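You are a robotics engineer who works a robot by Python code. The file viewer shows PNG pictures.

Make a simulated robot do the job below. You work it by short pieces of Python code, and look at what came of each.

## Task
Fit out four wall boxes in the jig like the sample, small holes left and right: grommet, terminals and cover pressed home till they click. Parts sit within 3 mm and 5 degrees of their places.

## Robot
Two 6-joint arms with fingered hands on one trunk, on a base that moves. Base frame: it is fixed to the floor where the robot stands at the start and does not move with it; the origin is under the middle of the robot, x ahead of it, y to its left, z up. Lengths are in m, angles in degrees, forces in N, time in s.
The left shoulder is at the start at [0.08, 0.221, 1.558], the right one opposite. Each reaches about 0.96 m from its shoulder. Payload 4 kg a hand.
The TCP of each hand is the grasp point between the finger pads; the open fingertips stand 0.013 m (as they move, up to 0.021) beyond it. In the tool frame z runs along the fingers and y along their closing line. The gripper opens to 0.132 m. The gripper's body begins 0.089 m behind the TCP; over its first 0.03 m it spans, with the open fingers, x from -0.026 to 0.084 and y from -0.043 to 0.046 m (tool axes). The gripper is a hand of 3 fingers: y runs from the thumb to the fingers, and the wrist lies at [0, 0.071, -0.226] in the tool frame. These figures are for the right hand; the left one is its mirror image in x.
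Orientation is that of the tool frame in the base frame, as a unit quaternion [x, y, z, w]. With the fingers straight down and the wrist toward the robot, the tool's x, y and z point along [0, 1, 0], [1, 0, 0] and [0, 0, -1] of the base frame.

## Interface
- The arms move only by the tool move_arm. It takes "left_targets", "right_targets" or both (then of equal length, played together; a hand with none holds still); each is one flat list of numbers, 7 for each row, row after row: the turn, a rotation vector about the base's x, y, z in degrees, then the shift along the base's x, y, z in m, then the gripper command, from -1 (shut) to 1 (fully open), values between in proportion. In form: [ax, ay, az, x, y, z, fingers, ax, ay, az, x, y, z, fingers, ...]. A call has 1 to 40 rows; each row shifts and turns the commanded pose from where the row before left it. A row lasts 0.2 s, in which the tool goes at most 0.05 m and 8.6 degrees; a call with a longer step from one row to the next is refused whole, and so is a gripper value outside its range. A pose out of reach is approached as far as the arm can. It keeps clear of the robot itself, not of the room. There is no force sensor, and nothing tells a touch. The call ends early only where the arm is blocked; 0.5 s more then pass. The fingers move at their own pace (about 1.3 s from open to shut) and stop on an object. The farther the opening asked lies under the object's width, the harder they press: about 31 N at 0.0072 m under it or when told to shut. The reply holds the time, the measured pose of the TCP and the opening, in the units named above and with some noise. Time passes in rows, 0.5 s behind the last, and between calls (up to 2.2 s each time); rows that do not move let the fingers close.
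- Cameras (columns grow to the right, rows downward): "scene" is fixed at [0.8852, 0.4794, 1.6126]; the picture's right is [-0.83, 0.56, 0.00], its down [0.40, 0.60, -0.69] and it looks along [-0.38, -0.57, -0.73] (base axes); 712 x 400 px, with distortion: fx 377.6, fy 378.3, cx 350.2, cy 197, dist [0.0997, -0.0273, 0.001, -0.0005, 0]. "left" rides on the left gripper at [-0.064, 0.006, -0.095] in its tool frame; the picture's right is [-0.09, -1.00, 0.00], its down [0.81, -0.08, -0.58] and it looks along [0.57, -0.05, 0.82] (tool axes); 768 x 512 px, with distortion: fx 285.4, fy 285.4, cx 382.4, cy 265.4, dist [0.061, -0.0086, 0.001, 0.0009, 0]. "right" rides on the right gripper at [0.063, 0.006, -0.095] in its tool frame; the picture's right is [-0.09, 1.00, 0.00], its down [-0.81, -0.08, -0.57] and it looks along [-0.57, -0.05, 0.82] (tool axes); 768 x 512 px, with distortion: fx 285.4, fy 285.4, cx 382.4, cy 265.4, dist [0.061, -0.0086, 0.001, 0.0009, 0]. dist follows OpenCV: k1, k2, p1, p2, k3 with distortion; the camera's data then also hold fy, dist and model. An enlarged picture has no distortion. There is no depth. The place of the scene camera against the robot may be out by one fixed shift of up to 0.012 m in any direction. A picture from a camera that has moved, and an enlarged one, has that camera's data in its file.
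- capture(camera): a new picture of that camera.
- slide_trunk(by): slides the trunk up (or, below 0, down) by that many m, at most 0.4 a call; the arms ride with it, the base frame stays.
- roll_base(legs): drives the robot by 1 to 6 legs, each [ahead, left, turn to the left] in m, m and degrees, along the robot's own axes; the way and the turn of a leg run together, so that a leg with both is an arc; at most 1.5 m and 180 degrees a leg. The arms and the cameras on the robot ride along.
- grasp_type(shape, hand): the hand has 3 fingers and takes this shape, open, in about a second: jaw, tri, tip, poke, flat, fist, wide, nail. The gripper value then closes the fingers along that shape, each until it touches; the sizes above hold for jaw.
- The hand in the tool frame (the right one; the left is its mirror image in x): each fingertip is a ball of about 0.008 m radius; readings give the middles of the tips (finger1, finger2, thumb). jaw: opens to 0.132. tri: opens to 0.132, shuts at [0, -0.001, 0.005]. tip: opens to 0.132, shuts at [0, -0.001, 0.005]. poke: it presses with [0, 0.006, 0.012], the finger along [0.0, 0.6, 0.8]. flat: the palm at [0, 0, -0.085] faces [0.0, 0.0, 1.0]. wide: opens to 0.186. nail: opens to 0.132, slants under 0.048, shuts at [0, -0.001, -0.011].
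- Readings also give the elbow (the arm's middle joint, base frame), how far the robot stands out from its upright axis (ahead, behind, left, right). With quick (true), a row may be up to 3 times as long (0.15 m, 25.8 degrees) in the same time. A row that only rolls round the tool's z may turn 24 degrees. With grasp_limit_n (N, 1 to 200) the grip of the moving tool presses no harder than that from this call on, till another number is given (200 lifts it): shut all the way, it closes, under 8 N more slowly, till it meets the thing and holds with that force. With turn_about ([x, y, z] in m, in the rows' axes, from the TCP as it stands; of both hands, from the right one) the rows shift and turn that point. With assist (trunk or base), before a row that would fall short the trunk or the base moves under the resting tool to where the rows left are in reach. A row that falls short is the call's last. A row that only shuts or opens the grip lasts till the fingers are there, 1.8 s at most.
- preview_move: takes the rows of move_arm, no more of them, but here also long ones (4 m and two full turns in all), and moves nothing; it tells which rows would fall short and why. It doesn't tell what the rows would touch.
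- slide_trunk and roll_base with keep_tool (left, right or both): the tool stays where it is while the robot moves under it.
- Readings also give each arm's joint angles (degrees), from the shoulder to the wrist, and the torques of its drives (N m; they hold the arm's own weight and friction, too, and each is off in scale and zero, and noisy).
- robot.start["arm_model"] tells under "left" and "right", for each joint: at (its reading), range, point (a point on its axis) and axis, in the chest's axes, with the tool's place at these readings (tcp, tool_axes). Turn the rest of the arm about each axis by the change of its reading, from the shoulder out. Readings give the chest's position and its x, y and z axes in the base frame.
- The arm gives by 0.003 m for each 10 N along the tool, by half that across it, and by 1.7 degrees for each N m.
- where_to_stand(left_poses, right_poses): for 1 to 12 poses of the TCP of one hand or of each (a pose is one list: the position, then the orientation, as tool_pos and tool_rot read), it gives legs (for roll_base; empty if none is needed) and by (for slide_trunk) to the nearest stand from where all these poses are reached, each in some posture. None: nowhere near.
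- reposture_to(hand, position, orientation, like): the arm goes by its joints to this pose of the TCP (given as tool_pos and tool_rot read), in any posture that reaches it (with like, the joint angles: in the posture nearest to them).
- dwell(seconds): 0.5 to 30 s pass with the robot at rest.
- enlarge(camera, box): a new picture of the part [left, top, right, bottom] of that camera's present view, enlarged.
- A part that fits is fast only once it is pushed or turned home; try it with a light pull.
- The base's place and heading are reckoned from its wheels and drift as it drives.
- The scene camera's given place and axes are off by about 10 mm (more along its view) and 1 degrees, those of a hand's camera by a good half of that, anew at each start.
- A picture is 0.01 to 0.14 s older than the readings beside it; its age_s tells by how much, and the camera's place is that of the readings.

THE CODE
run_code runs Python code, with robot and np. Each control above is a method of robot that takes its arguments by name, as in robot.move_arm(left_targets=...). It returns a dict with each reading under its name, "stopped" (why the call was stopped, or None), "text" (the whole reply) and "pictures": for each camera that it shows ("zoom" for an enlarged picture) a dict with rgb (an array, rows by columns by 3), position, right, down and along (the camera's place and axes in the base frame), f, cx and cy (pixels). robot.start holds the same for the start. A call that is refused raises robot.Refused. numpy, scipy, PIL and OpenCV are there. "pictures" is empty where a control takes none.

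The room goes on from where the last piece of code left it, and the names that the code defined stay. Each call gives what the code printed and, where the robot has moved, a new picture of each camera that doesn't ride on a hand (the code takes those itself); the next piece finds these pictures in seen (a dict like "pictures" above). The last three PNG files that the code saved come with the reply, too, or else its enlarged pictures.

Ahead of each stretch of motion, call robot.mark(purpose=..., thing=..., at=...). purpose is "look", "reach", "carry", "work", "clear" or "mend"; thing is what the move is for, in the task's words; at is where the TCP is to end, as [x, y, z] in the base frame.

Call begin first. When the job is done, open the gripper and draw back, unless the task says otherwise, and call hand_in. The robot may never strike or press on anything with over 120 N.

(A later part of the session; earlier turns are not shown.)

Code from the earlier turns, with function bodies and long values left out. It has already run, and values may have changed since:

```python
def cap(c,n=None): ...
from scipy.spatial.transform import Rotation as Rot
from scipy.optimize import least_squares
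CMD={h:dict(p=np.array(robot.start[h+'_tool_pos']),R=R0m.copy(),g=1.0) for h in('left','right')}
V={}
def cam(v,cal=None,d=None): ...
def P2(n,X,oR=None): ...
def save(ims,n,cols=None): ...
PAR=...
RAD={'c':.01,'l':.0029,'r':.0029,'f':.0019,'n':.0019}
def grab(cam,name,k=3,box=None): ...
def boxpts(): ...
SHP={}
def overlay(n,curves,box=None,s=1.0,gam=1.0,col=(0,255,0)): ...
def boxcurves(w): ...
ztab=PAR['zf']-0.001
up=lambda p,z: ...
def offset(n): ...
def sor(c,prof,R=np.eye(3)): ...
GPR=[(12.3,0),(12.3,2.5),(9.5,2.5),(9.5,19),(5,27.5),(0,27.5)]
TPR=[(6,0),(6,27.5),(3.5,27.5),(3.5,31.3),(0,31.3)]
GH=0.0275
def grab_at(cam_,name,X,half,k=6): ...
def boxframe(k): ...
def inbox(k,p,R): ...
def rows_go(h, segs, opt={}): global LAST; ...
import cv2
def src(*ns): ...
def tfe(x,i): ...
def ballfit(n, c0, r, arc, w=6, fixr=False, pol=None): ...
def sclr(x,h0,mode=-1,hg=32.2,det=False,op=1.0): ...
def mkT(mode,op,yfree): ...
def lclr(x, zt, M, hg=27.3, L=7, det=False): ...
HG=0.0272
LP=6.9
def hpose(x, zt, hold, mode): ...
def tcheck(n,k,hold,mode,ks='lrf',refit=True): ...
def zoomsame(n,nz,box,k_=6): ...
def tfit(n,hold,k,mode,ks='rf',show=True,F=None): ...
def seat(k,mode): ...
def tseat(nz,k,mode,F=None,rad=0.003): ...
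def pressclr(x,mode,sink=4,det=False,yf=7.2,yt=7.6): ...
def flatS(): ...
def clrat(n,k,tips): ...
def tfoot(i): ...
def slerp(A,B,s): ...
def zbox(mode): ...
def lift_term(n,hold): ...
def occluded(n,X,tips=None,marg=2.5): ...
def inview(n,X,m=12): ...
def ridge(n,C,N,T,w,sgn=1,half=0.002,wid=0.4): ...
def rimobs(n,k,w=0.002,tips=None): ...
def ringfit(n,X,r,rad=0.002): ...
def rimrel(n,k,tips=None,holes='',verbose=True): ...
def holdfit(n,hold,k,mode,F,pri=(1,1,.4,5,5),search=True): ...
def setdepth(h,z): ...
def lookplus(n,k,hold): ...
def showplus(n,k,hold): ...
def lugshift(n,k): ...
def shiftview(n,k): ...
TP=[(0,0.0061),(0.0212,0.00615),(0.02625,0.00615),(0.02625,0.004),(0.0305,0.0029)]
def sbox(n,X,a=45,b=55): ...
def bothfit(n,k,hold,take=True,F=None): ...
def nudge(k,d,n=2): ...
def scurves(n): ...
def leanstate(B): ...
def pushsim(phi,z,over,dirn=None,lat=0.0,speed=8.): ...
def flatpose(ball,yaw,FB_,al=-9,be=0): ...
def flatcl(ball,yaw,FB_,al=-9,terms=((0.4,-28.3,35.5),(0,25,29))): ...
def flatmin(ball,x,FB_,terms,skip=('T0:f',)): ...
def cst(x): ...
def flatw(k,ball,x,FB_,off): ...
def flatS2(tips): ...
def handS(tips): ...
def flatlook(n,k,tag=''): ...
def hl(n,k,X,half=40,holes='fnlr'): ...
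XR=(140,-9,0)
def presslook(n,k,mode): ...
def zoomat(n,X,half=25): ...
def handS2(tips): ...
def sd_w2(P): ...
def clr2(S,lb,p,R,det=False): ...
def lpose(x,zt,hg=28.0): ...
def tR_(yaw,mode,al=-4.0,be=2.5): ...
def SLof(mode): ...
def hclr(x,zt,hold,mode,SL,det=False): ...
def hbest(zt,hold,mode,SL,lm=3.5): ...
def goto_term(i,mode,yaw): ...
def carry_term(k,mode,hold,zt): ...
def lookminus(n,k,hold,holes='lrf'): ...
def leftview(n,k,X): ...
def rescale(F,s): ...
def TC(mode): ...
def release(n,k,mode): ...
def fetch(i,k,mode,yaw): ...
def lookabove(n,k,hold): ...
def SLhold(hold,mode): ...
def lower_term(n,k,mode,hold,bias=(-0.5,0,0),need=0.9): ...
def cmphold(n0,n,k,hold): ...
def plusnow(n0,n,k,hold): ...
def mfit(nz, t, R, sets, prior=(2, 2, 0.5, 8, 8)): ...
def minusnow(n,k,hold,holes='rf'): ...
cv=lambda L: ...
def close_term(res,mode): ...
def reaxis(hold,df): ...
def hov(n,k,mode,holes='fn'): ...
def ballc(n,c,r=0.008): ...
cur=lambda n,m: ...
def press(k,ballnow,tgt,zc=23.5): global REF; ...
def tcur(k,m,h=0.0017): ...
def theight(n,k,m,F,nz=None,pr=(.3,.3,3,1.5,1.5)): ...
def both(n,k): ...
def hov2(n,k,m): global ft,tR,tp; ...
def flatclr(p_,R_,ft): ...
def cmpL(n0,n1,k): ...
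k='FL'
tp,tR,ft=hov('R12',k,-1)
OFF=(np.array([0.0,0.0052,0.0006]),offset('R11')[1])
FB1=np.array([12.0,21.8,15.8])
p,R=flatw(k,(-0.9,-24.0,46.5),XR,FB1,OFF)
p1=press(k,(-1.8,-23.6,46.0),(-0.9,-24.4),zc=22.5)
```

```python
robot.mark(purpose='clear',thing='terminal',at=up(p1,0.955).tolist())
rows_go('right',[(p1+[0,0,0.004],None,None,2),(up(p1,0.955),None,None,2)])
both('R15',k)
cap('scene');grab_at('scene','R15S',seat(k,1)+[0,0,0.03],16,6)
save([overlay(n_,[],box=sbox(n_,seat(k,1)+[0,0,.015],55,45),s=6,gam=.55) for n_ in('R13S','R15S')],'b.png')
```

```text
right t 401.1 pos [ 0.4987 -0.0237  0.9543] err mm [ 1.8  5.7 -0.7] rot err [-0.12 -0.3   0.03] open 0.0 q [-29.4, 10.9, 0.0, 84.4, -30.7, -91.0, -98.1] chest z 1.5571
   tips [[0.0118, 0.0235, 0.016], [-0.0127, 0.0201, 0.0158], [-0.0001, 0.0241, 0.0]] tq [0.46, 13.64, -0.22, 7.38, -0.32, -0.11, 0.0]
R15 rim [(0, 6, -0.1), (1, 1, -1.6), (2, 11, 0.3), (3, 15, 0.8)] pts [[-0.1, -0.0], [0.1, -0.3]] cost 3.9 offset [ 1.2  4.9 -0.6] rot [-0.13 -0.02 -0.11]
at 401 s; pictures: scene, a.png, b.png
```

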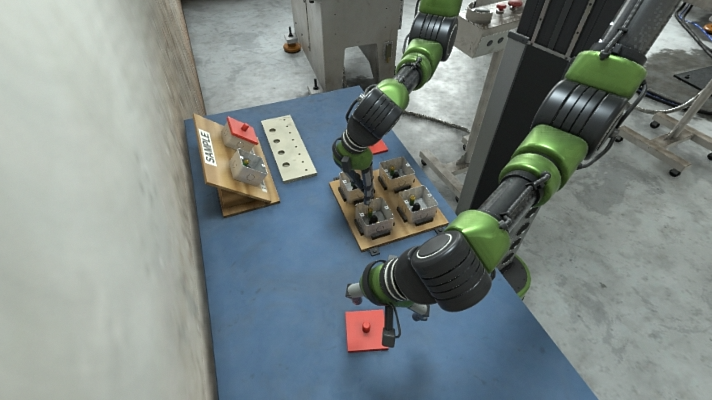

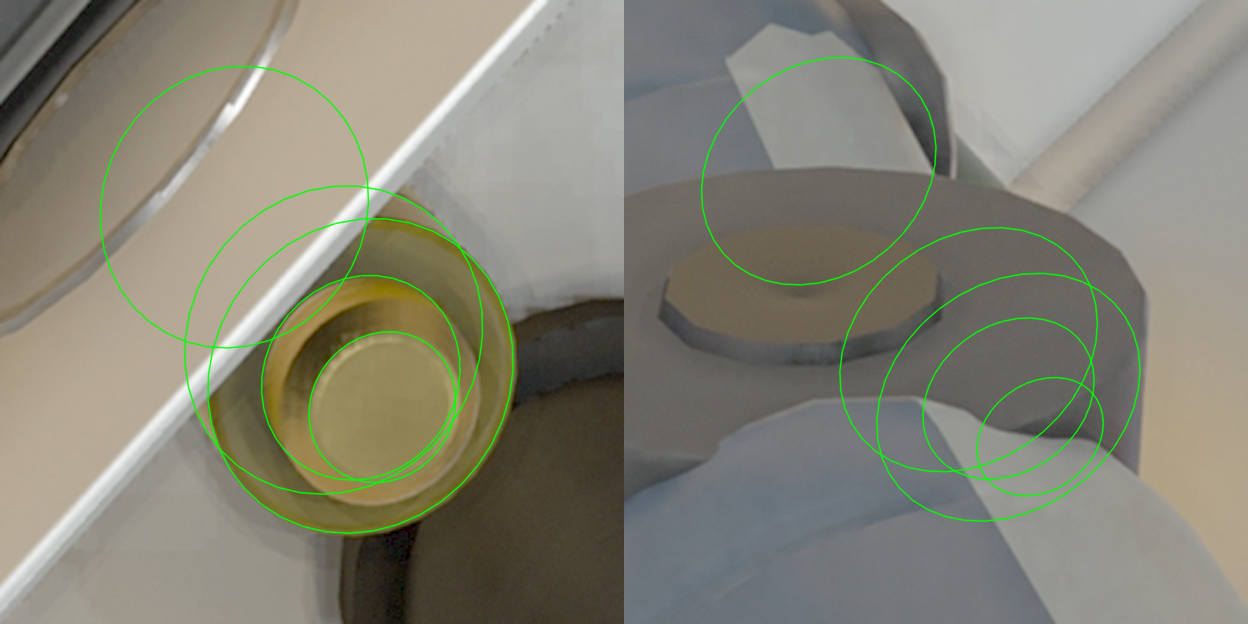

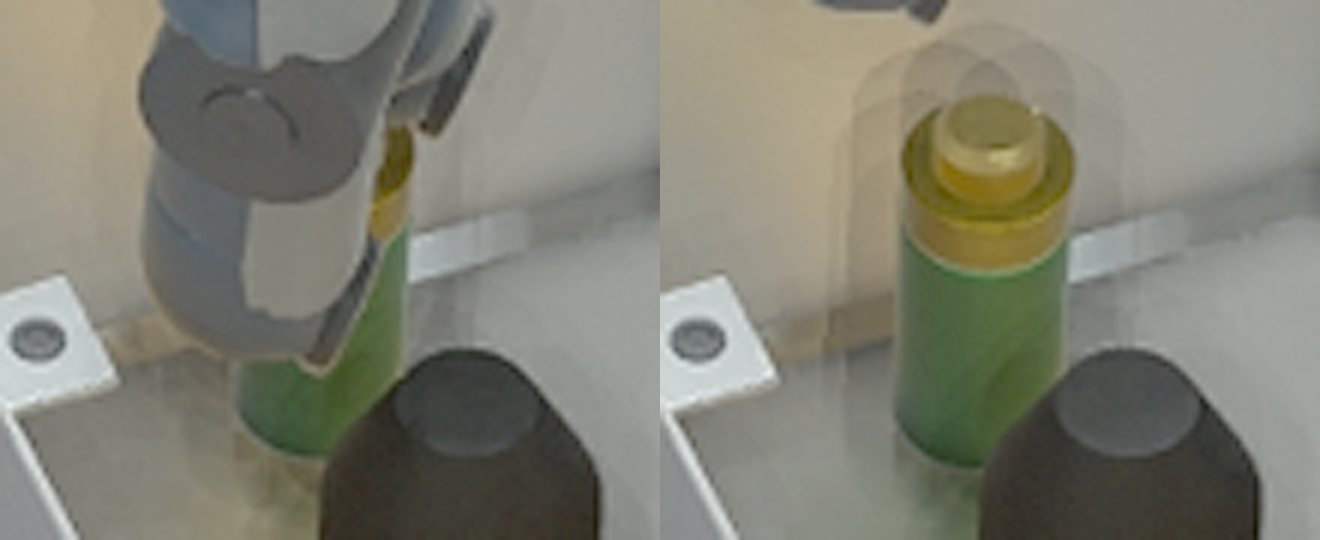

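```python
import types
g_=globals()
print([n for n,v in g_.items() if isinstance(v,types.FunctionType)])
print([n for n,v in g_.items() if not isinstance(v,(types.FunctionType,types.ModuleType)) and not n.startswith('_') and len(n)>2])
print(list(V)[:260])
```

```text
['sv', 'cap', 'enl', 'Kd', 'Rc', 'ray', 'hit', 'proj', 'tri', 'show', 'least_squares', 'fk', 'Rz', 'Rx', 'Ry', 'ori', 'ik', 'scan', 'hori', 'bik', 'read', 'G', 'path', 'build', 'pose', 'rep', 'go', 'pv', 'follow', 'chest', 'jpath', 'grab', 'crop', 'map_coordinates', 'gaussian_filter1d', 'cam', 'P2', 'RAY', 'HIT', 'samp', 'edges', 'fcirc', 'fline', 'ortho', 'save', 'ocirc', 'd2', 'f', 'loc', 'model', 'sqfit', 'ocover', 'BA', 'tcp_from', 'draw_tips', 'mkmount', 'here', 'obox', 'frombase', 'pnp', 'fuse', '_grab', 'grip', 'boxpts', 'tool', 'heldbox', 'boxpose', 'onwall', 'sq', 'tool_for', '_model', 'oedge', 'ojig', 'overlay', 'circ', 'boxcurves', 'fdisc', 'corr', 'localize', 'lower', 'jf', 'barcurves', 'boxgrip', 'up', 'slide', 'offset', 'aim', 'addbox', 'cg', 'TRI', 'uc', 'r7', 'l8', 's2', 'profile', 'sor', 'intool', 'shape', 'opt', 'joint', 'hand_spheres', 'sphcurves', 'sd_wall', 'sd_lug', 'sd_sor', 'clear', 'differential_evolution', 'term_pose', 'opt_term', 'gtop', 'gromgrip', 'sor_samples', 'img_edges', 'fit_sor', 'sor_curves', 'gfe', 'boxc', 'hov', 'grab_at', 'static_left', 'lugfix', 'gpose', 'minimize', 'boxframe', 'world', 'gway', 'inbox', 'bar_obs', 'boxrel', 'st', 'gheight', 'ppose', 'rows_go', 'pw_', 'jac', 'force', 'a7', 'a8', 'a6', 'sd_grom', 'opt_term2', 'goto_grommet', 'gradimg', 'search_feat', 'init_axis', 'fit_grom', 'part_pose', 'cmdof', 'carry_grommet', 'meas_grommet', 'release_pose', 'lower_grommet', 'relhold', 'drop_grommet', 'press_grommet', 'side', 'axR', 'fit_lying', 'sd_poly', 'shrink',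 'gam', 'fork_S', 'mkfork', 'arc2', 'ok', 'arc3', 'forkpose', '_srcs', '_check', '_gl', 'restore', 'tipsavg', 'fk_', 'forkat', 'fit_pts', 'cur', 'mkf', 'ens', 'stt', 'multi', 'U', 'steer', 'fk2', 'pushW', 'fs', 'twist', 'clampW', 'rollW', 'tosim', 'sideW', 'rollP', '_ev', 'score', 'cem', '_ev2', 'ex_', 'mkW', 'pp', 'fitbox', 'bpose', 'barclear', 'tipS', 'tipfork', 'rp', 'termclear', 'src', 'tR_', 'TC', 'tgrip', 'edge_obs', 'tfe', 'tmeas', 'termS', 'tclr', 'ballfit', 'sclr', 'mkT', 'lclr', 'handS', 'hpose', 'hclr', 'hbest', 'tcheck', 'zoomsame', 'tfit', 'seat', 'tseat', 'pressclr', 'flatS', 'flatclr', 'clrat', 'tfoot', 'slerp', 'zbox', 'goto_term', 'close_term', 'SLof', 'lift_term', 'carry_term', 'occluded', 'inview', 'ridge', 'rimobs', 'ringfit', 'rimrel', 'holdfit', 'setdepth', 'lower_term', 'lookplus', 'showplus', 'lugshift', 'shiftview', 'sbox', 'bothfit', 'nudge', 'scurves', 'leanstate', 'pushsim', 'flatpose', 'flatcl', 'flatmin', 'cst', 'flatw', 'flatS2', '_handS', 'flatlook', 'hl', 'presslook', 'zoomat', 'handS2', 'sd_w2', 'clr2', 'lpose', 'lookminus', 'leftview', 'rescale', 'release', 'fetch', 'lookabove', 'SLhold', 'cmphold', 'plusnow', 'mfit', 'cv', 'minusnow', 'reaxis', 'ballc', 'press', 'tcur', 'theight', 'both', 'hov2', 'cmpL']
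['robot', 'seen', 'Rot', 'R0m', 'Slerp', 'LAST', 'CMD', 'LOG', 'nest', 'CAL', 'OBS', 'PAR', 'NEST', 'MOUNT', 'RAD', 'SHP', 'hA2', 'hA3', 'ztab', 'pts', 'hC2', 'hC3', 'zrim', 'nFR', 'nNL', 'hB2', 'hB3', 'pre', 'hD2', 'hD3', 'Rwait', 'ztr', 'rowsF', 'rowsT', 'lab', 'GPR', 'TPR', 'best', 'phi', 'mode', 'drop', 'ims', 'tp9', 'tR9', 'gR2', 'gRm', 'stem', 'laba', 'lug', 'omax', 'gp2', 'keys', 'gp3', 'gR3', 'GRf', 'gp4', 'gR4', 'labs', 'pb_', 'FLA', 'ref', 'GPC', 'cyl', 'G2f', 'G3f', 'GPOS', 'OFT', 'gR_', 'OFJ', 'Sim', 'GPIECES', 'tips', 'rng', 'muf', 'err', 'th1', 'balls', 'OFK', 'GPS', 'hw_', 'top', 'x_m', 'x_s', 'HIST', 'pv_', 'pa_', 'Ra_', 'Rb_', 'off', 'pts5', 'offU', 'seq', 'oo_', 'GS0', 'hb_', 'lim', 'prof', 'yfr', 'arc', 'tp0', 'tR0', 'hold', 'Rt2', 'Rt3', 'PIN', 'res', 'kick', 'tip', 'TFB', 'bot', 'tipb', 'TFS', 'sink', 'FL_', 'hole', 'fing', 'TROW', 'okk', 'hold2', 'tp_', 'TFP', 'TFT', 'SF2', 'HF2', 'tb_', 'sel', 'HF3', 'SF3', 'SF4', 'LF4', 'HF4', 'TS2', 'stay', 'FB1', 'FB2', 'p1_', 'R1_', 'p2_', 'R2_', 'p3_', 'R3_', 'pc_', 'TT2', 'SLg', 'TFB2', 'OFF', 'FB_', 'REF']
['L0', 'S0', 'R0', 'L1', 'R1', 'S1', 'L2', 'R2', 'L3', 'R3', 'R4', 'R5', 'R6', 'L4', 'L5', 'L6', 'L7', 'L8', 'L9', 'L10', 'L11', 'L12', 'L13', 'L14', 'R7', 'S2', 'R8', 'S3', 'L15', 'R9', 'R10', 'R11', 'L16', 'R12', 'L17', 'R13', 'R14', 'R15', 'R16', 'R17', 'R18', 'R19', 'L18', 'R20', 'L19', 'G2', 'G2b', 'G2c', 'G2cL', 'S4', 'G2c2', 'G2c22', 'G2d', 'G2dp', 'G2dq', 'G3', 'G3b', 'G3c', 'G3cL', 'G3c2', 'G3d', 'G3e', 'S5', 'M0', 'M1', 'M2', 'Mflat', 'MflatL', 'M3', 'M4', 'Mpoke', 'NLx1', 'NLx2', 'K1', 'K1L', 'K2', 'K3', 'K3z', 'K4', 'K4z', 'K4s', 'K4n', 'K5', 'K6', 'K6s', 'K6z', 'K7', 'K8', 'K8s', 'K8z', 'K9', 'K9z', 'K10', 'K10s', 'K11', 'K11s', 'K11z', 'K12', 'K12z', 'K13', 'K13z', 'K14', 'K14z', 'K14s', 'K15',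 'K15z', 'K16', 'K16s', 'K16z', 'G3r', 'G3rp', 'G3rq', 'X1', 'X1L', 'X2', 'X2L', 'X3', 'X3L', 'X4', 'X4L', 'G3s', 'G4', 'G4a', 'G4b', 'G4c', 'G4cL', 'G4d', 'G4e', 'G4z', 'G4p', 'G4q', 'T1', 'T1w', 'T1z', 'T2z', 'T3z', 'T1a', 'T1b', 'T1c', 'T1cL', 'T1d', 'T1dL', 'T1e', 'T1eL', 'T1f', 'T1fL', 'N1L', 'N1S', 'T1g', 'T1gL', 'T1h', 'T1i', 'T1iL', 'T1j', 'T1jz', 'T1k', 'T1kz', 'T1l', 'T1lz', 'T1m', 'T1mz', 'T1n', 'T1nz', 'T1o', 'T1oz', 'S20', 'L20', 'P1', 'P1b', 'P1L', 'P1c', 'P1d', 'P1dz', 'S21', 'P1e', 'P1ez', 'P1eS', 'P1f', 'P1fz', 'P1fS', 'P1g', 'P1gz', 'P1gS', 'L21', 'S22', 'P1h', 'P1hz', 'P1hS', 'S23', 'Q1', 'L22', 'L23', 'Q1z', 'Q2', 'Q2S', 'Q3', 'Q3z', 'L24', 'Q4', 'Q4z', 'L25', 'Q5', 'Q5z', 'Q5S', 'L26', 'Q6', 'Q6z', 'Q6S', 'Q6L', 'Q7', 'Q7z', 'Q7S', 'L27', 'Q8', 'Q8S', 'Q8z', 'Q9', 'Q10', 'Q10z', 'P2', 'P2b', 'P2c', 'P2d', 'P2dz', 'P2dL', 'P2e', 'P2ez', 'P2f', 'P2fz', 'P3', 'P3b', 'P3c', 'P3d', 'P3dz', 'P3dS', 'P3dL', 'P3e', 'P3ez', 'P3eS', 'P3eL', 'P3f', 'P3fz', 'P3fS', 'P3g', 'P3gz', 'P3gS', 'P3h', 'P3hz', 'P3hS', 'P3i', 'P3iz', 'P3iS', 'P3r', 'P3rz', 'P3rS', 'P4', 'P4b', 'P4c', 'P4h', 'P4hz']
at 401 s; pictures: none, as the robot has not moved
```

```python
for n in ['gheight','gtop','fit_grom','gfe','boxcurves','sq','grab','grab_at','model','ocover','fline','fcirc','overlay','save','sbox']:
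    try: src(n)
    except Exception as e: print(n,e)
print(GPR,TPR,RAD,SHP)
cap('scene');grab('scene','SM',6,[215,110,275,190])
save(overlay('SM',[],box=np.array([0,0,9999,9999]),s=2,gam=.7),'a.png');print(V['SM']['rgb'].shape)
```

```text
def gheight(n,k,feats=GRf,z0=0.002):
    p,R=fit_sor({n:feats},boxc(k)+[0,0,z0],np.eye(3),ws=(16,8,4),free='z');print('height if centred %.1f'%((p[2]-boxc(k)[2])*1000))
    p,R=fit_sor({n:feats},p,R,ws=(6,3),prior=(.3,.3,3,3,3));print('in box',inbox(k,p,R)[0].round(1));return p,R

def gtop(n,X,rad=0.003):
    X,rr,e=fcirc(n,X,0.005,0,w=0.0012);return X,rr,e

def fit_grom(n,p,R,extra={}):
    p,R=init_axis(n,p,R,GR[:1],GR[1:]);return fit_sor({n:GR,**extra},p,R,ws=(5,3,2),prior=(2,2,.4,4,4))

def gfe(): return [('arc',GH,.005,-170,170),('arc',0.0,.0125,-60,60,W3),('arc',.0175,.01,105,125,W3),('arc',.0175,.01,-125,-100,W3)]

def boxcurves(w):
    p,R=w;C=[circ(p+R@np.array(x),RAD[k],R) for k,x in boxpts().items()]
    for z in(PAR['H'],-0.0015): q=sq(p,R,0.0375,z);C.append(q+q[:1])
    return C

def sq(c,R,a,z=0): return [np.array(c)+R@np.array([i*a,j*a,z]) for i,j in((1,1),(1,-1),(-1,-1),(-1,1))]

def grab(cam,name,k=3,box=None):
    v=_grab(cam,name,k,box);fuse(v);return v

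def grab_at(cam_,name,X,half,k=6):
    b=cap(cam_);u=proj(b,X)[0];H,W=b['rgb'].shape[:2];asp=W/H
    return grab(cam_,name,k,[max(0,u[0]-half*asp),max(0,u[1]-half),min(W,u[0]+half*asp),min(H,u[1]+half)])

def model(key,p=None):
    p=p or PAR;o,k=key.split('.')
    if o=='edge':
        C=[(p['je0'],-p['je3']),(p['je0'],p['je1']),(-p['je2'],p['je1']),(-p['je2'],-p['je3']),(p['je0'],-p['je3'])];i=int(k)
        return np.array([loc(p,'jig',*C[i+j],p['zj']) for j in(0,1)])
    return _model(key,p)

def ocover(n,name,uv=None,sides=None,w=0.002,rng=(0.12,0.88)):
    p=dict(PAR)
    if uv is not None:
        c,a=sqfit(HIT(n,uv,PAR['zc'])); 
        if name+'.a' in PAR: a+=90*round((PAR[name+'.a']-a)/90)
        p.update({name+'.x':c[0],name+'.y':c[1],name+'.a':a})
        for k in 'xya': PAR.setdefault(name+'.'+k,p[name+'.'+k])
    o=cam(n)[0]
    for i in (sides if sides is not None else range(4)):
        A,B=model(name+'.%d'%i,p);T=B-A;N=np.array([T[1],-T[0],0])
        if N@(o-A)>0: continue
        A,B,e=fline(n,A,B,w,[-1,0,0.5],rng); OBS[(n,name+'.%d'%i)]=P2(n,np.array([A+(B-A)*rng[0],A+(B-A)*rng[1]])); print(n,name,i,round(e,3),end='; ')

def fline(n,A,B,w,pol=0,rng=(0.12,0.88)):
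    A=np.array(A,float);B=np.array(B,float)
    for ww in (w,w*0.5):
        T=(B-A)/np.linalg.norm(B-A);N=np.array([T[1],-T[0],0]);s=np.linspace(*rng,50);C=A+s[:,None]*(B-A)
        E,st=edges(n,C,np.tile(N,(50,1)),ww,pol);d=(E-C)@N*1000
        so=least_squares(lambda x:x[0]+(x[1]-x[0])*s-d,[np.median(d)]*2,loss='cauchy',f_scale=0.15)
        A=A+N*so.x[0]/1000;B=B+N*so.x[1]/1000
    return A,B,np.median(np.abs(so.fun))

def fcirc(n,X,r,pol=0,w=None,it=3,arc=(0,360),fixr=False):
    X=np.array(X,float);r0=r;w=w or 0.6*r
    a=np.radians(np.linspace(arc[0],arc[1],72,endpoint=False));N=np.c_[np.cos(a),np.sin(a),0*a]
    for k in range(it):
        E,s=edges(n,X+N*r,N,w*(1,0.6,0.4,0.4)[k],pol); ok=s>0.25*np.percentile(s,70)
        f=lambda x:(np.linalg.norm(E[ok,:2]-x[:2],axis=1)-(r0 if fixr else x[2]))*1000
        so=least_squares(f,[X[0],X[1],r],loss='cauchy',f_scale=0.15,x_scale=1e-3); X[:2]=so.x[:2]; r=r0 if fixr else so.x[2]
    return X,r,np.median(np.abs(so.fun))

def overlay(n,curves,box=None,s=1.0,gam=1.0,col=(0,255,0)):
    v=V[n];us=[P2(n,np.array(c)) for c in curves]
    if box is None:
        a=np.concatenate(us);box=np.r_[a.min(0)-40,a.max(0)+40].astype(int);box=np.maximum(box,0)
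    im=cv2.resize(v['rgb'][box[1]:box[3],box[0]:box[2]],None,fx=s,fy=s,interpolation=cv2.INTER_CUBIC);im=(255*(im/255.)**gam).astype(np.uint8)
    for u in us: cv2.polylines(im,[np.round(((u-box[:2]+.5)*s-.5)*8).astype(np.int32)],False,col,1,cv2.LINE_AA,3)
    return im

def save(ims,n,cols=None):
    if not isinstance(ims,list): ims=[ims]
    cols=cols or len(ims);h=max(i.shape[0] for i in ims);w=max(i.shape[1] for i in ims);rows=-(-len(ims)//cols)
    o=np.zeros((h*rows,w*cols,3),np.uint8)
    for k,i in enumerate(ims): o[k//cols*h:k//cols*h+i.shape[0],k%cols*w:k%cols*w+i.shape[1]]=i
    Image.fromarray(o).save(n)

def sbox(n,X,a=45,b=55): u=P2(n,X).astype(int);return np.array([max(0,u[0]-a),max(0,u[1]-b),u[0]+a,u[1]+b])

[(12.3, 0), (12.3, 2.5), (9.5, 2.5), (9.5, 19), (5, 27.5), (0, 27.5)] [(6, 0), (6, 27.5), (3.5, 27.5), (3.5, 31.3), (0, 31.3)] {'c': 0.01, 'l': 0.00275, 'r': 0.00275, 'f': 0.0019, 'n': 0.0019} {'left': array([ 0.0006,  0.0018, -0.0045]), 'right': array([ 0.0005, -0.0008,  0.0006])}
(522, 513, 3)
at 401 s; pictures: a.png
```

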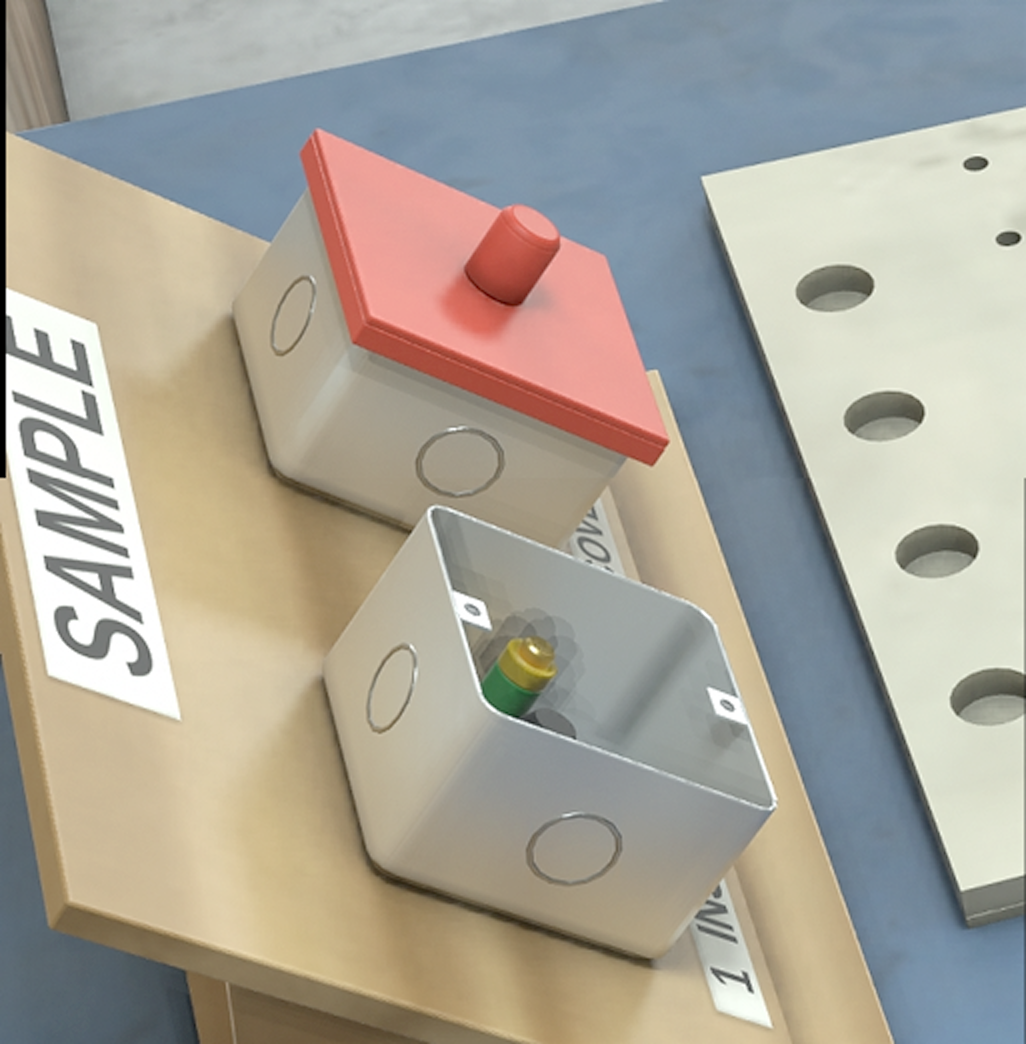

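```python
print(boxpts(),PAR['H'],GH,TP,HG,LP);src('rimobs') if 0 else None
# average several enlargements for less grain
acc=[]
for i in range(4):
    cap('scene');v=grab('scene','SM',6,[215,110,275,190]);acc.append(v['rgb'].astype(float))
V['SM']['rgb']=np.mean(acc,0).astype(np.uint8)
save(overlay('SM',[],box=np.array([195,240,400,420]),s=7,gam=.9),'a.png')
```

```text
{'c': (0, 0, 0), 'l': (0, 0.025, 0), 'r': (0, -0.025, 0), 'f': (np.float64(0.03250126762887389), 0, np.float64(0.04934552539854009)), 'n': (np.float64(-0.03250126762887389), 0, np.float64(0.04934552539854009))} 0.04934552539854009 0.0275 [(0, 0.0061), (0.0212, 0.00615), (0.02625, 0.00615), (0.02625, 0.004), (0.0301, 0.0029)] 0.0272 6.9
at 401 s; pictures: a.png
```

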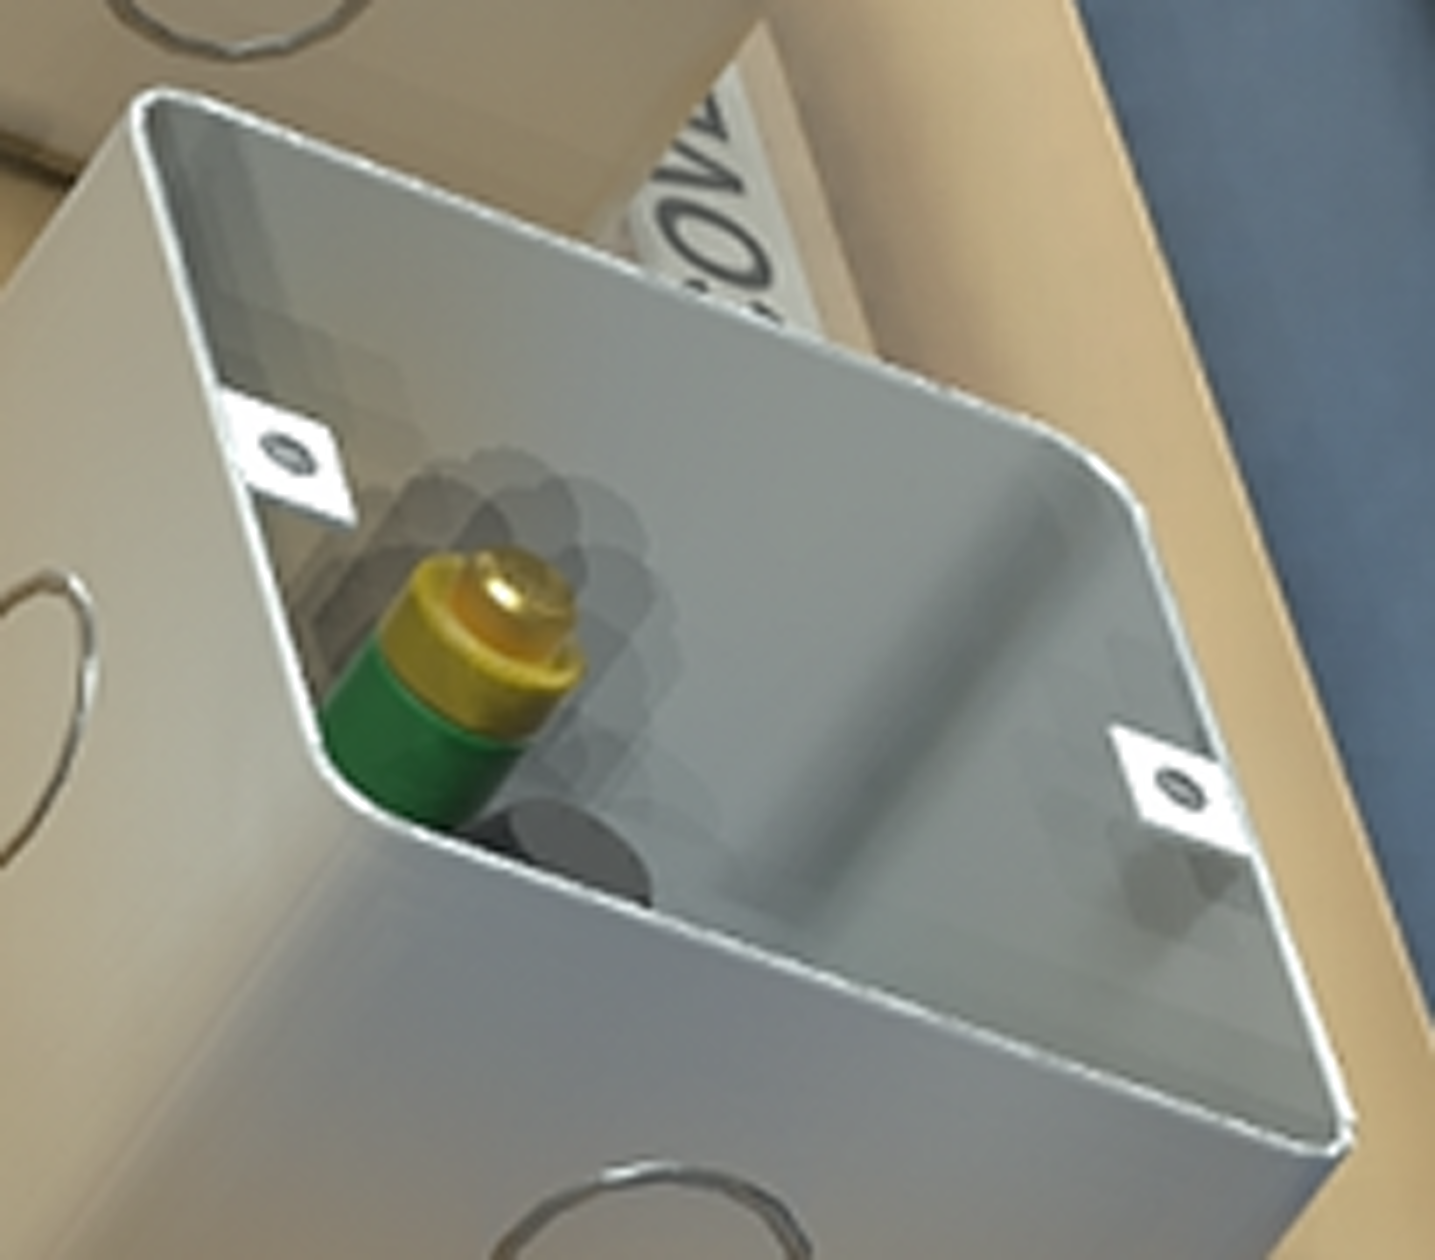

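```python
from scipy.ndimage import map_coordinates as mc_
def gray(n): return V[n]['rgb'].astype(float).mean(2)
def ridge1(G_,u,nn,w=3.0):
    s=np.arange(-w,w+.01,0.1);out=[];st=[]
    for q,m in zip(u,nn):
        t=np.array([-m[1],m[0]]);pr=np.mean([mc_(G_,[q[1]+s*m[1]+j*t[1],q[0]+s*m[0]+j*t[0]],order=3,prefilter=False) for j in(-2,-1,0,1,2)],0)
        r=pr-0.5*(np.roll(pr,12)+np.roll(pr,-12));r[:12]=r[-12:]=-1e9;i=np.argmax(r);out.append(s[i]);st.append(r[i])
    return np.array(out),np.array(st)
def sfit(n,p,R,A=37.1,fixtilt=False,w0=5):
    G_=gray(n);H=PAR['H'];ts=np.r_[np.linspace(-28,-8,6),np.linspace(8,28,6)]/1000
    def pts(A):
        X=[];T=[]
        for ax,sg in((0,1),(1,1),(0,-1),(1,-1)):
            for t in ts:
                x=[0,0,H];x[ax]=sg*A/1000;x[1-ax]=t;X.append(x);d=[0,0,0];d[1-ax]=1;T.append(d)
        return np.array(X),np.array(T,float)
    X,T=pts(A);L=np.array([[0.0325,0,H],[-0.0325,0,H]])
    for w in(w0,3,2.5):
        u=P2(n,p+X@R.T);t=P2(n,p+(X+1e-4*T)@R.T)-u;t/=np.linalg.norm(t,axis=1)[:,None];nn=np.c_[t[:,1],-t[:,0]];d,st=ridge1(G_,u,nn,w+1.2);E=u+nn*d[:,None];ok=st>4
        ul=P2(n,p+L@R.T);El=[]
        for q in ul:
            for it in range(3):
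                yy,xx=np.mgrid[int(q[1])-7:int(q[1])+9,int(q[0])-7:int(q[0])+9];a=np.radians(np.arange(0,360,10));ring=P2(n,(p+L[len(El)]@R.T)+0.0029*np.c_[np.cos(a),np.sin(a),0*a]@R.T)-ul[len(El)]+q
                m=np.array([[cv2.pointPolygonTest(ring.astype(np.float32),(float(x),float(y)),False)>0 for x,y in zip(r1,r2)] for r1,r2 in zip(xx,yy)]);g=G_[yy,xx];wv=np.clip(np.percentile(g[m],90)-g-8,0,60)*m;q=np.array([(wv*xx).sum(),(wv*yy).sum()])/wv.sum()
            El.append(q)
        El=np.array(El);c=p+R@[0,0,H]
        def app(x):
            dR=Rot.from_rotvec(np.radians(x[3:])).as_matrix();return c+dR@(p-c)+x[:3]/1000,dR@R
        def f(x):
            pp,RR=app(x);return np.r_[((P2(n,pp+X@RR.T)-E)*nn).sum(1)[ok],1.5*(P2(n,pp+L@RR.T)-El).ravel(),x[3:5]*(30 if fixtilt else 0)]
        s=least_squares(f,np.zeros(6),loss='cauchy',f_scale=0.25);p,R=app(s.x)
    print(n,'rim ok',ok.sum(),'rms',np.median(abs(s.fun[:-6])).round(2),'lugs',(s.fun[-6:-2]/1.5).round(2),'p',p.round(4),'rot',Rot.from_matrix(R).as_euler('ZYX',degrees=True).round(2));return p,R
cvs=lambda L:(np.array(L,float)+.5)/7-.5+np.array([195,240])
# start from the picked corners
uv=cvs([(120,70),(1115,455),(1362,1175),(335,795)]);H=PAR['H'];Xc=np.array([[37.1,-37.1,49.35],[-37.1,-37.1,49.35],[-37.1,37.1,49.35],[37.1,37.1,49.35]])/1000
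f=lambda x:(P2('SM',x[:3]+Xc@Rot.from_rotvec(x[3:]).as_matrix().T)-uv).ravel()
s=least_squares(f,np.r_[0.72,-0.25,0.9,0,-0.5,-0.25]);print(s.fun.round(1),s.x)
pS,RS=sfit('SM',s.x[:3],Rot.from_rotvec(s.x[3:]).as_matrix())
def inner(p,R,hg,ht):
    return sor(p+R@[0,0,hg],[(0.0275,0.005)],R)+sor(p+R@[0,-0.025,ht],TP[1:],R)+boxcurves((p,R))[3:6]
save(overlay('SM',inner(pS,RS,0.0012,0.0021),box=np.array([195,240,400,420]),s=7,gam=.9),'a.png')
```

```text
[ 0.2 -0.4 -0.2  0.5  0.1 -0.5 -0.2  0.4] [ 0.6901 -0.2958  0.9109 -0.0914 -0.7364 -0.2223]
SM rim ok 48 rms 0.02 lugs [-0.01 -0.35 -0.27 -0.56] p [ 0.6906 -0.2934  0.9125] rot [-13.29 -42.15  -0.25]
at 401 s; pictures: a.png
```

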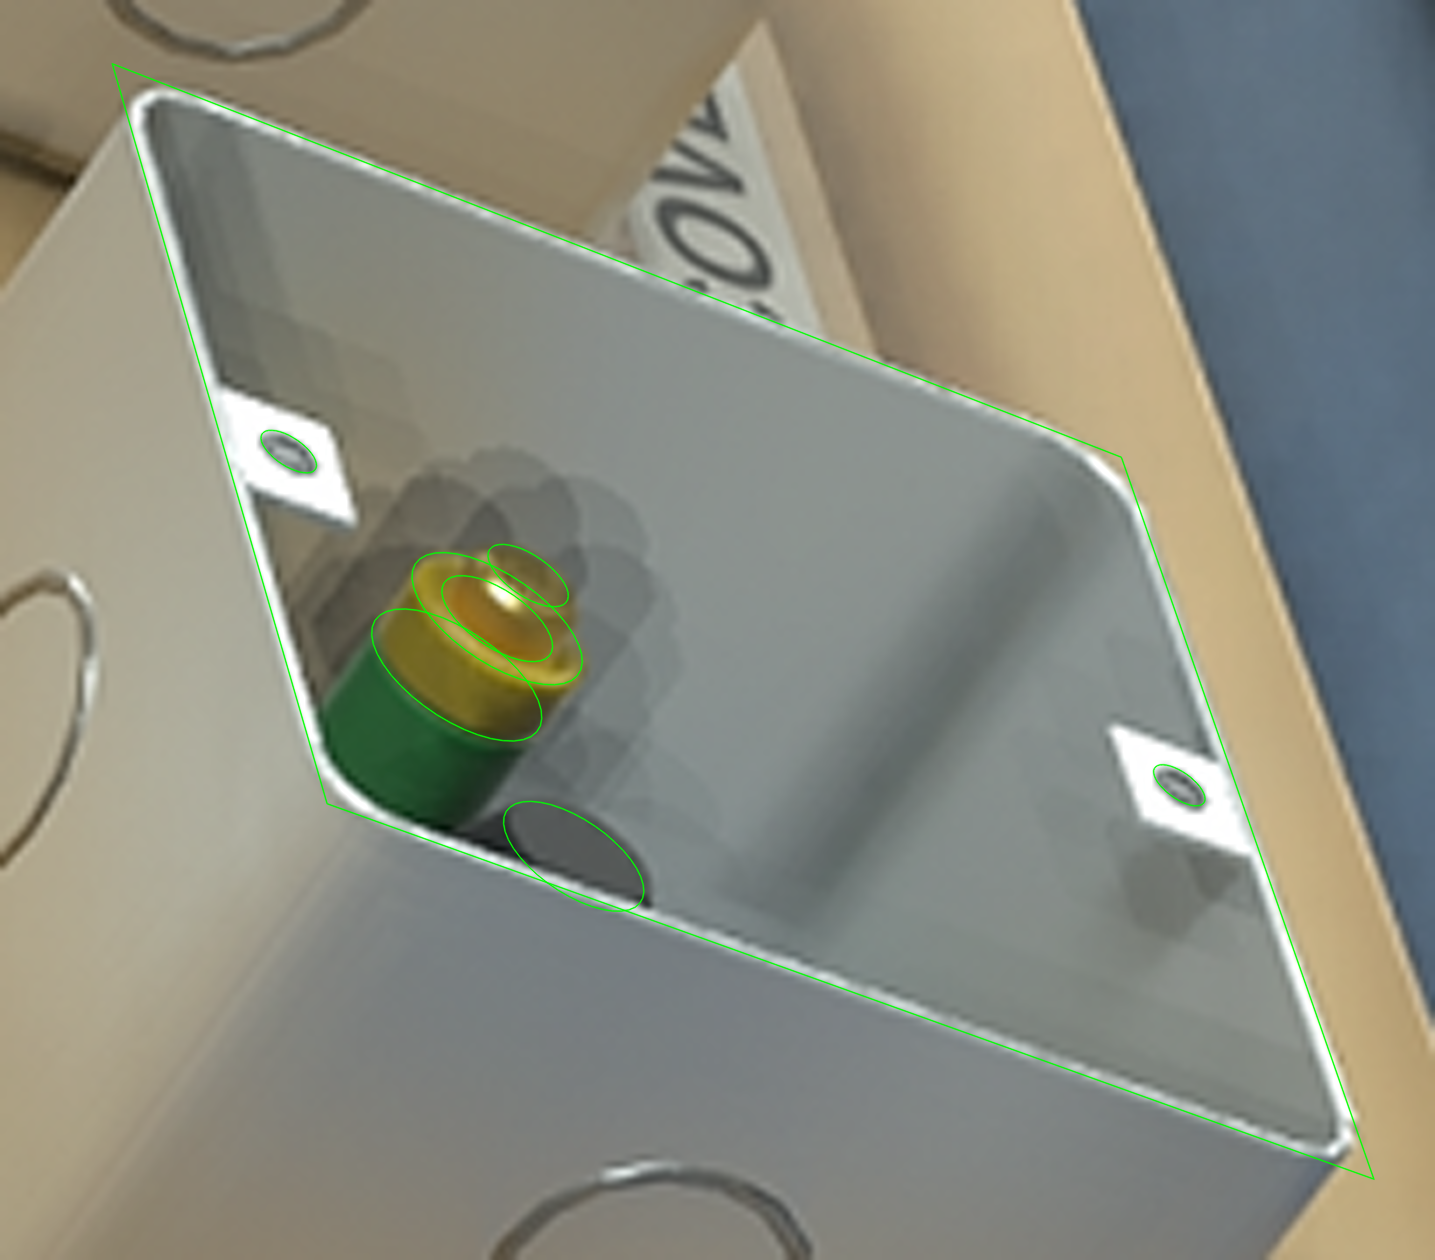

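```python
ims=[];BP={}
for kk in('FL','FR','NL','NR'):
    n='B5'+kk
    if kk=='FR': n='B4FR'
    else:
        acc=[]
        for i in range(3):
            cap('scene');v=grab_at('scene',n,boxframe(kk)[0]+[0,0,0.025],28,6);acc.append(v['rgb'].astype(float))
        V[n]['rgb']=np.mean(acc,0).astype(np.uint8)
    p,R=sfit(n,*boxframe(kk),fixtilt=True,w0=6);BP[kk]=(p,R);print(kk,'vs model',(boxframe(kk)[1].T@(p-boxframe(kk)[0])*1000).round(1))
    ims.append(overlay(n,inner(p,R,0.0014,0.0021)+sor(p+R@[0,0.025,0.0021],TP[1:],R),box=sbox(n,p+[0,0,0.028],62,68),s=5,gam=.6))
save(ims,'a.png',2)
```

```text
B5FL rim ok 46 rms 0.02 lugs [ 0.05 -0.13  0.15 -0.34] p [0.4795 0.0115 0.8612] rot [-14.01   0.    -0.  ]
FL vs model [ 0.5 -0.7  0.1]
B4FR rim ok 48 rms 0.01 lugs [ 0.3  -0.17  0.05 -0.38] p [ 0.4486 -0.1094  0.8605] rot [-14.13  -0.     0.  ]
FR vs model [ 0.4 -2.2 -0.6]
B5NL rim ok 48 rms 0.01 lugs [ 0.12 -0.33 -0.02 -0.61] p [0.3631 0.0409 0.8612] rot [-13.93  -0.    -0.  ]
NL vs model [1.1 0.2 0.1]
B5NR rim ok 48 rms 0.01 lugs [ 0.09 -0.31  0.07 -0.22] p [ 0.333  -0.0794  0.8613] rot [-14.06  -0.    -0.  ]
NR vs model [ 0.4 -1.1  0.2]
at 401 s; pictures: a.png
```

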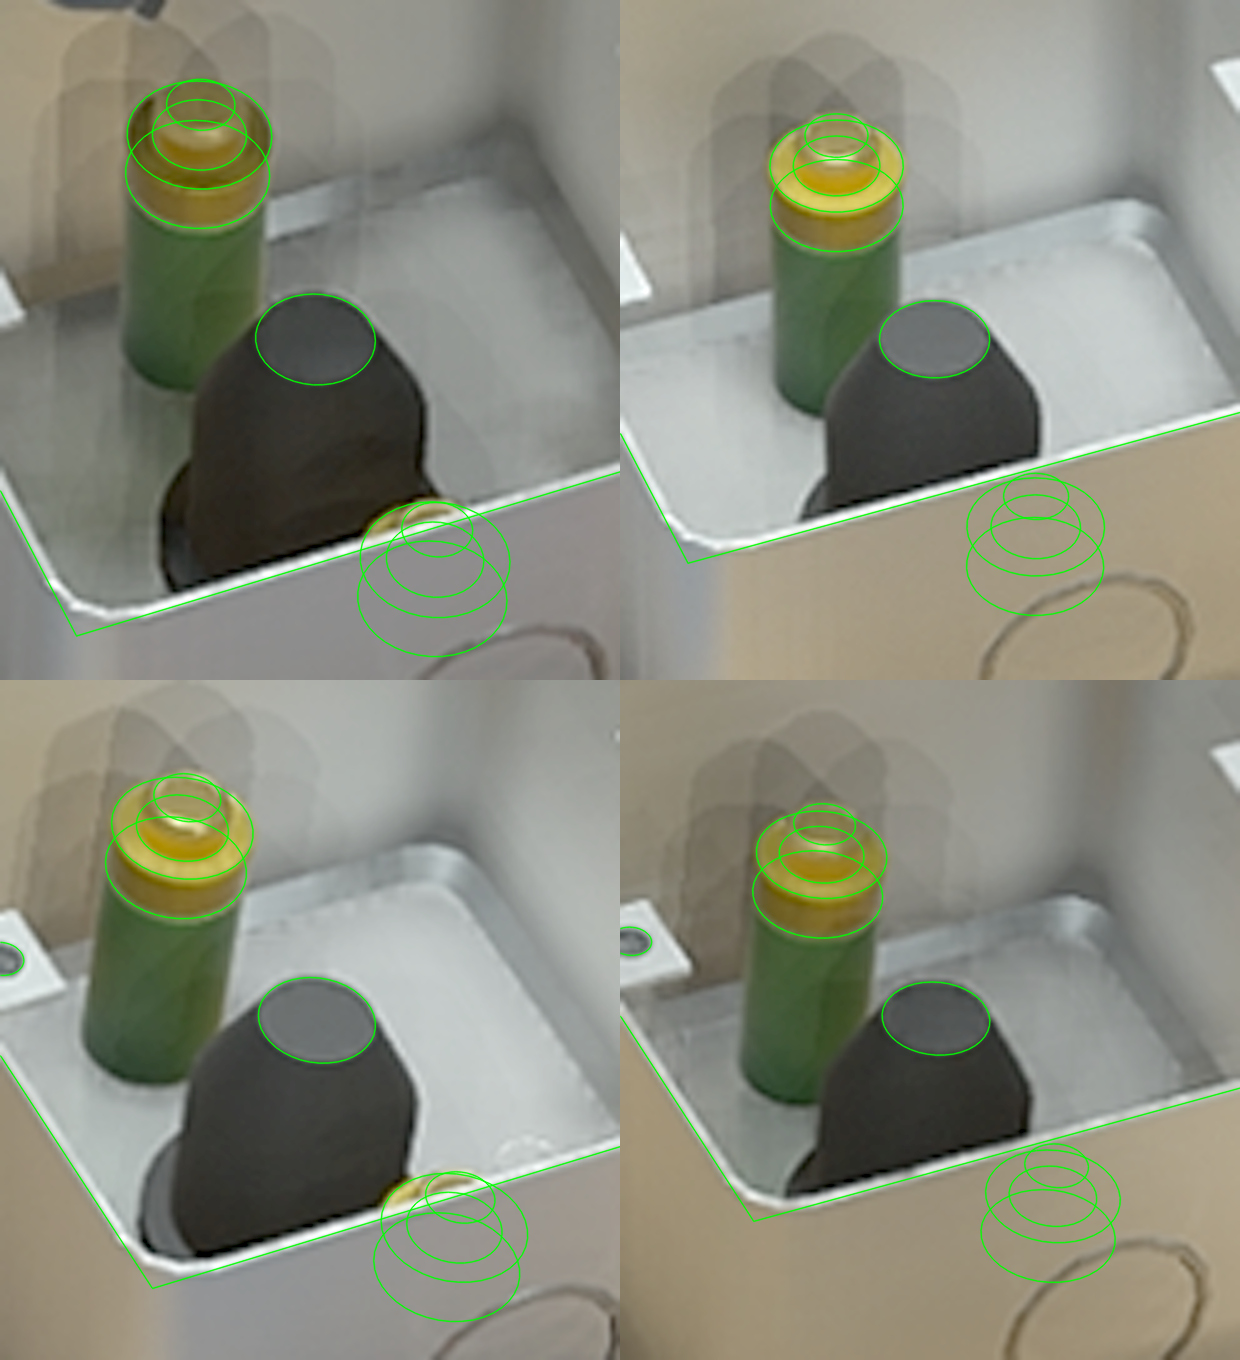

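```python
print({k_:round(float(v),4) for k_,v in PAR.items() if k_.startswith('cov') or k_ in('zc','ac','zt','zj','H','wc')},ztab)
print([k_ for k_ in PAR if '.' not in k_])
cap('left');grab('left','C0',2);save(overlay('C0',[],box=np.array([0,0,9999,9999]),s=.8,gam=.8),'a.png');print(V['C0']['rgb'].shape,cam('C0')[0],CMD['left']['p'])
acc=[]
for i in range(3):
    cap('scene');v=grab('scene','C0S',6,[335,300,400,360]);acc.append(v['rgb'].astype(float))
V['C0S']['rgb']=np.mean(acc,0).astype(np.uint8);save(overlay('C0S',[],box=np.array([0,0,9999,9999]),s=2.5,gam=.9),'b.png')
```

```text
{'H': 0.0493, 'zj': 0.8606, 'zc': 0.8569, 'cov1.x': 0.6581, 'cov1.y': 0.2211, 'cov1.a': -30.9783, 'cov2.x': 0.5263, 'cov2.y': 0.171, 'cov2.a': -4.1708, 'cov3.x': 0.4098, 'cov3.y': 0.2251, 'cov3.a': -35.2992, 'cov4.x': 0.2883, 'cov4.y': -0.2529, 'cov4.a': -14.5388} 0.8472875034002387
['zf', 'H', 's', 'l', 'zj', 'px', 'py', 'zc', 'ca', 'je0', 'je1', 'je2', 'je3', 'zfj']
(984, 1457, 3) [0.6971 0.3203 1.0697] [0.64 0.25 0.99]
at 401 s; pictures: a.png, b.png
```

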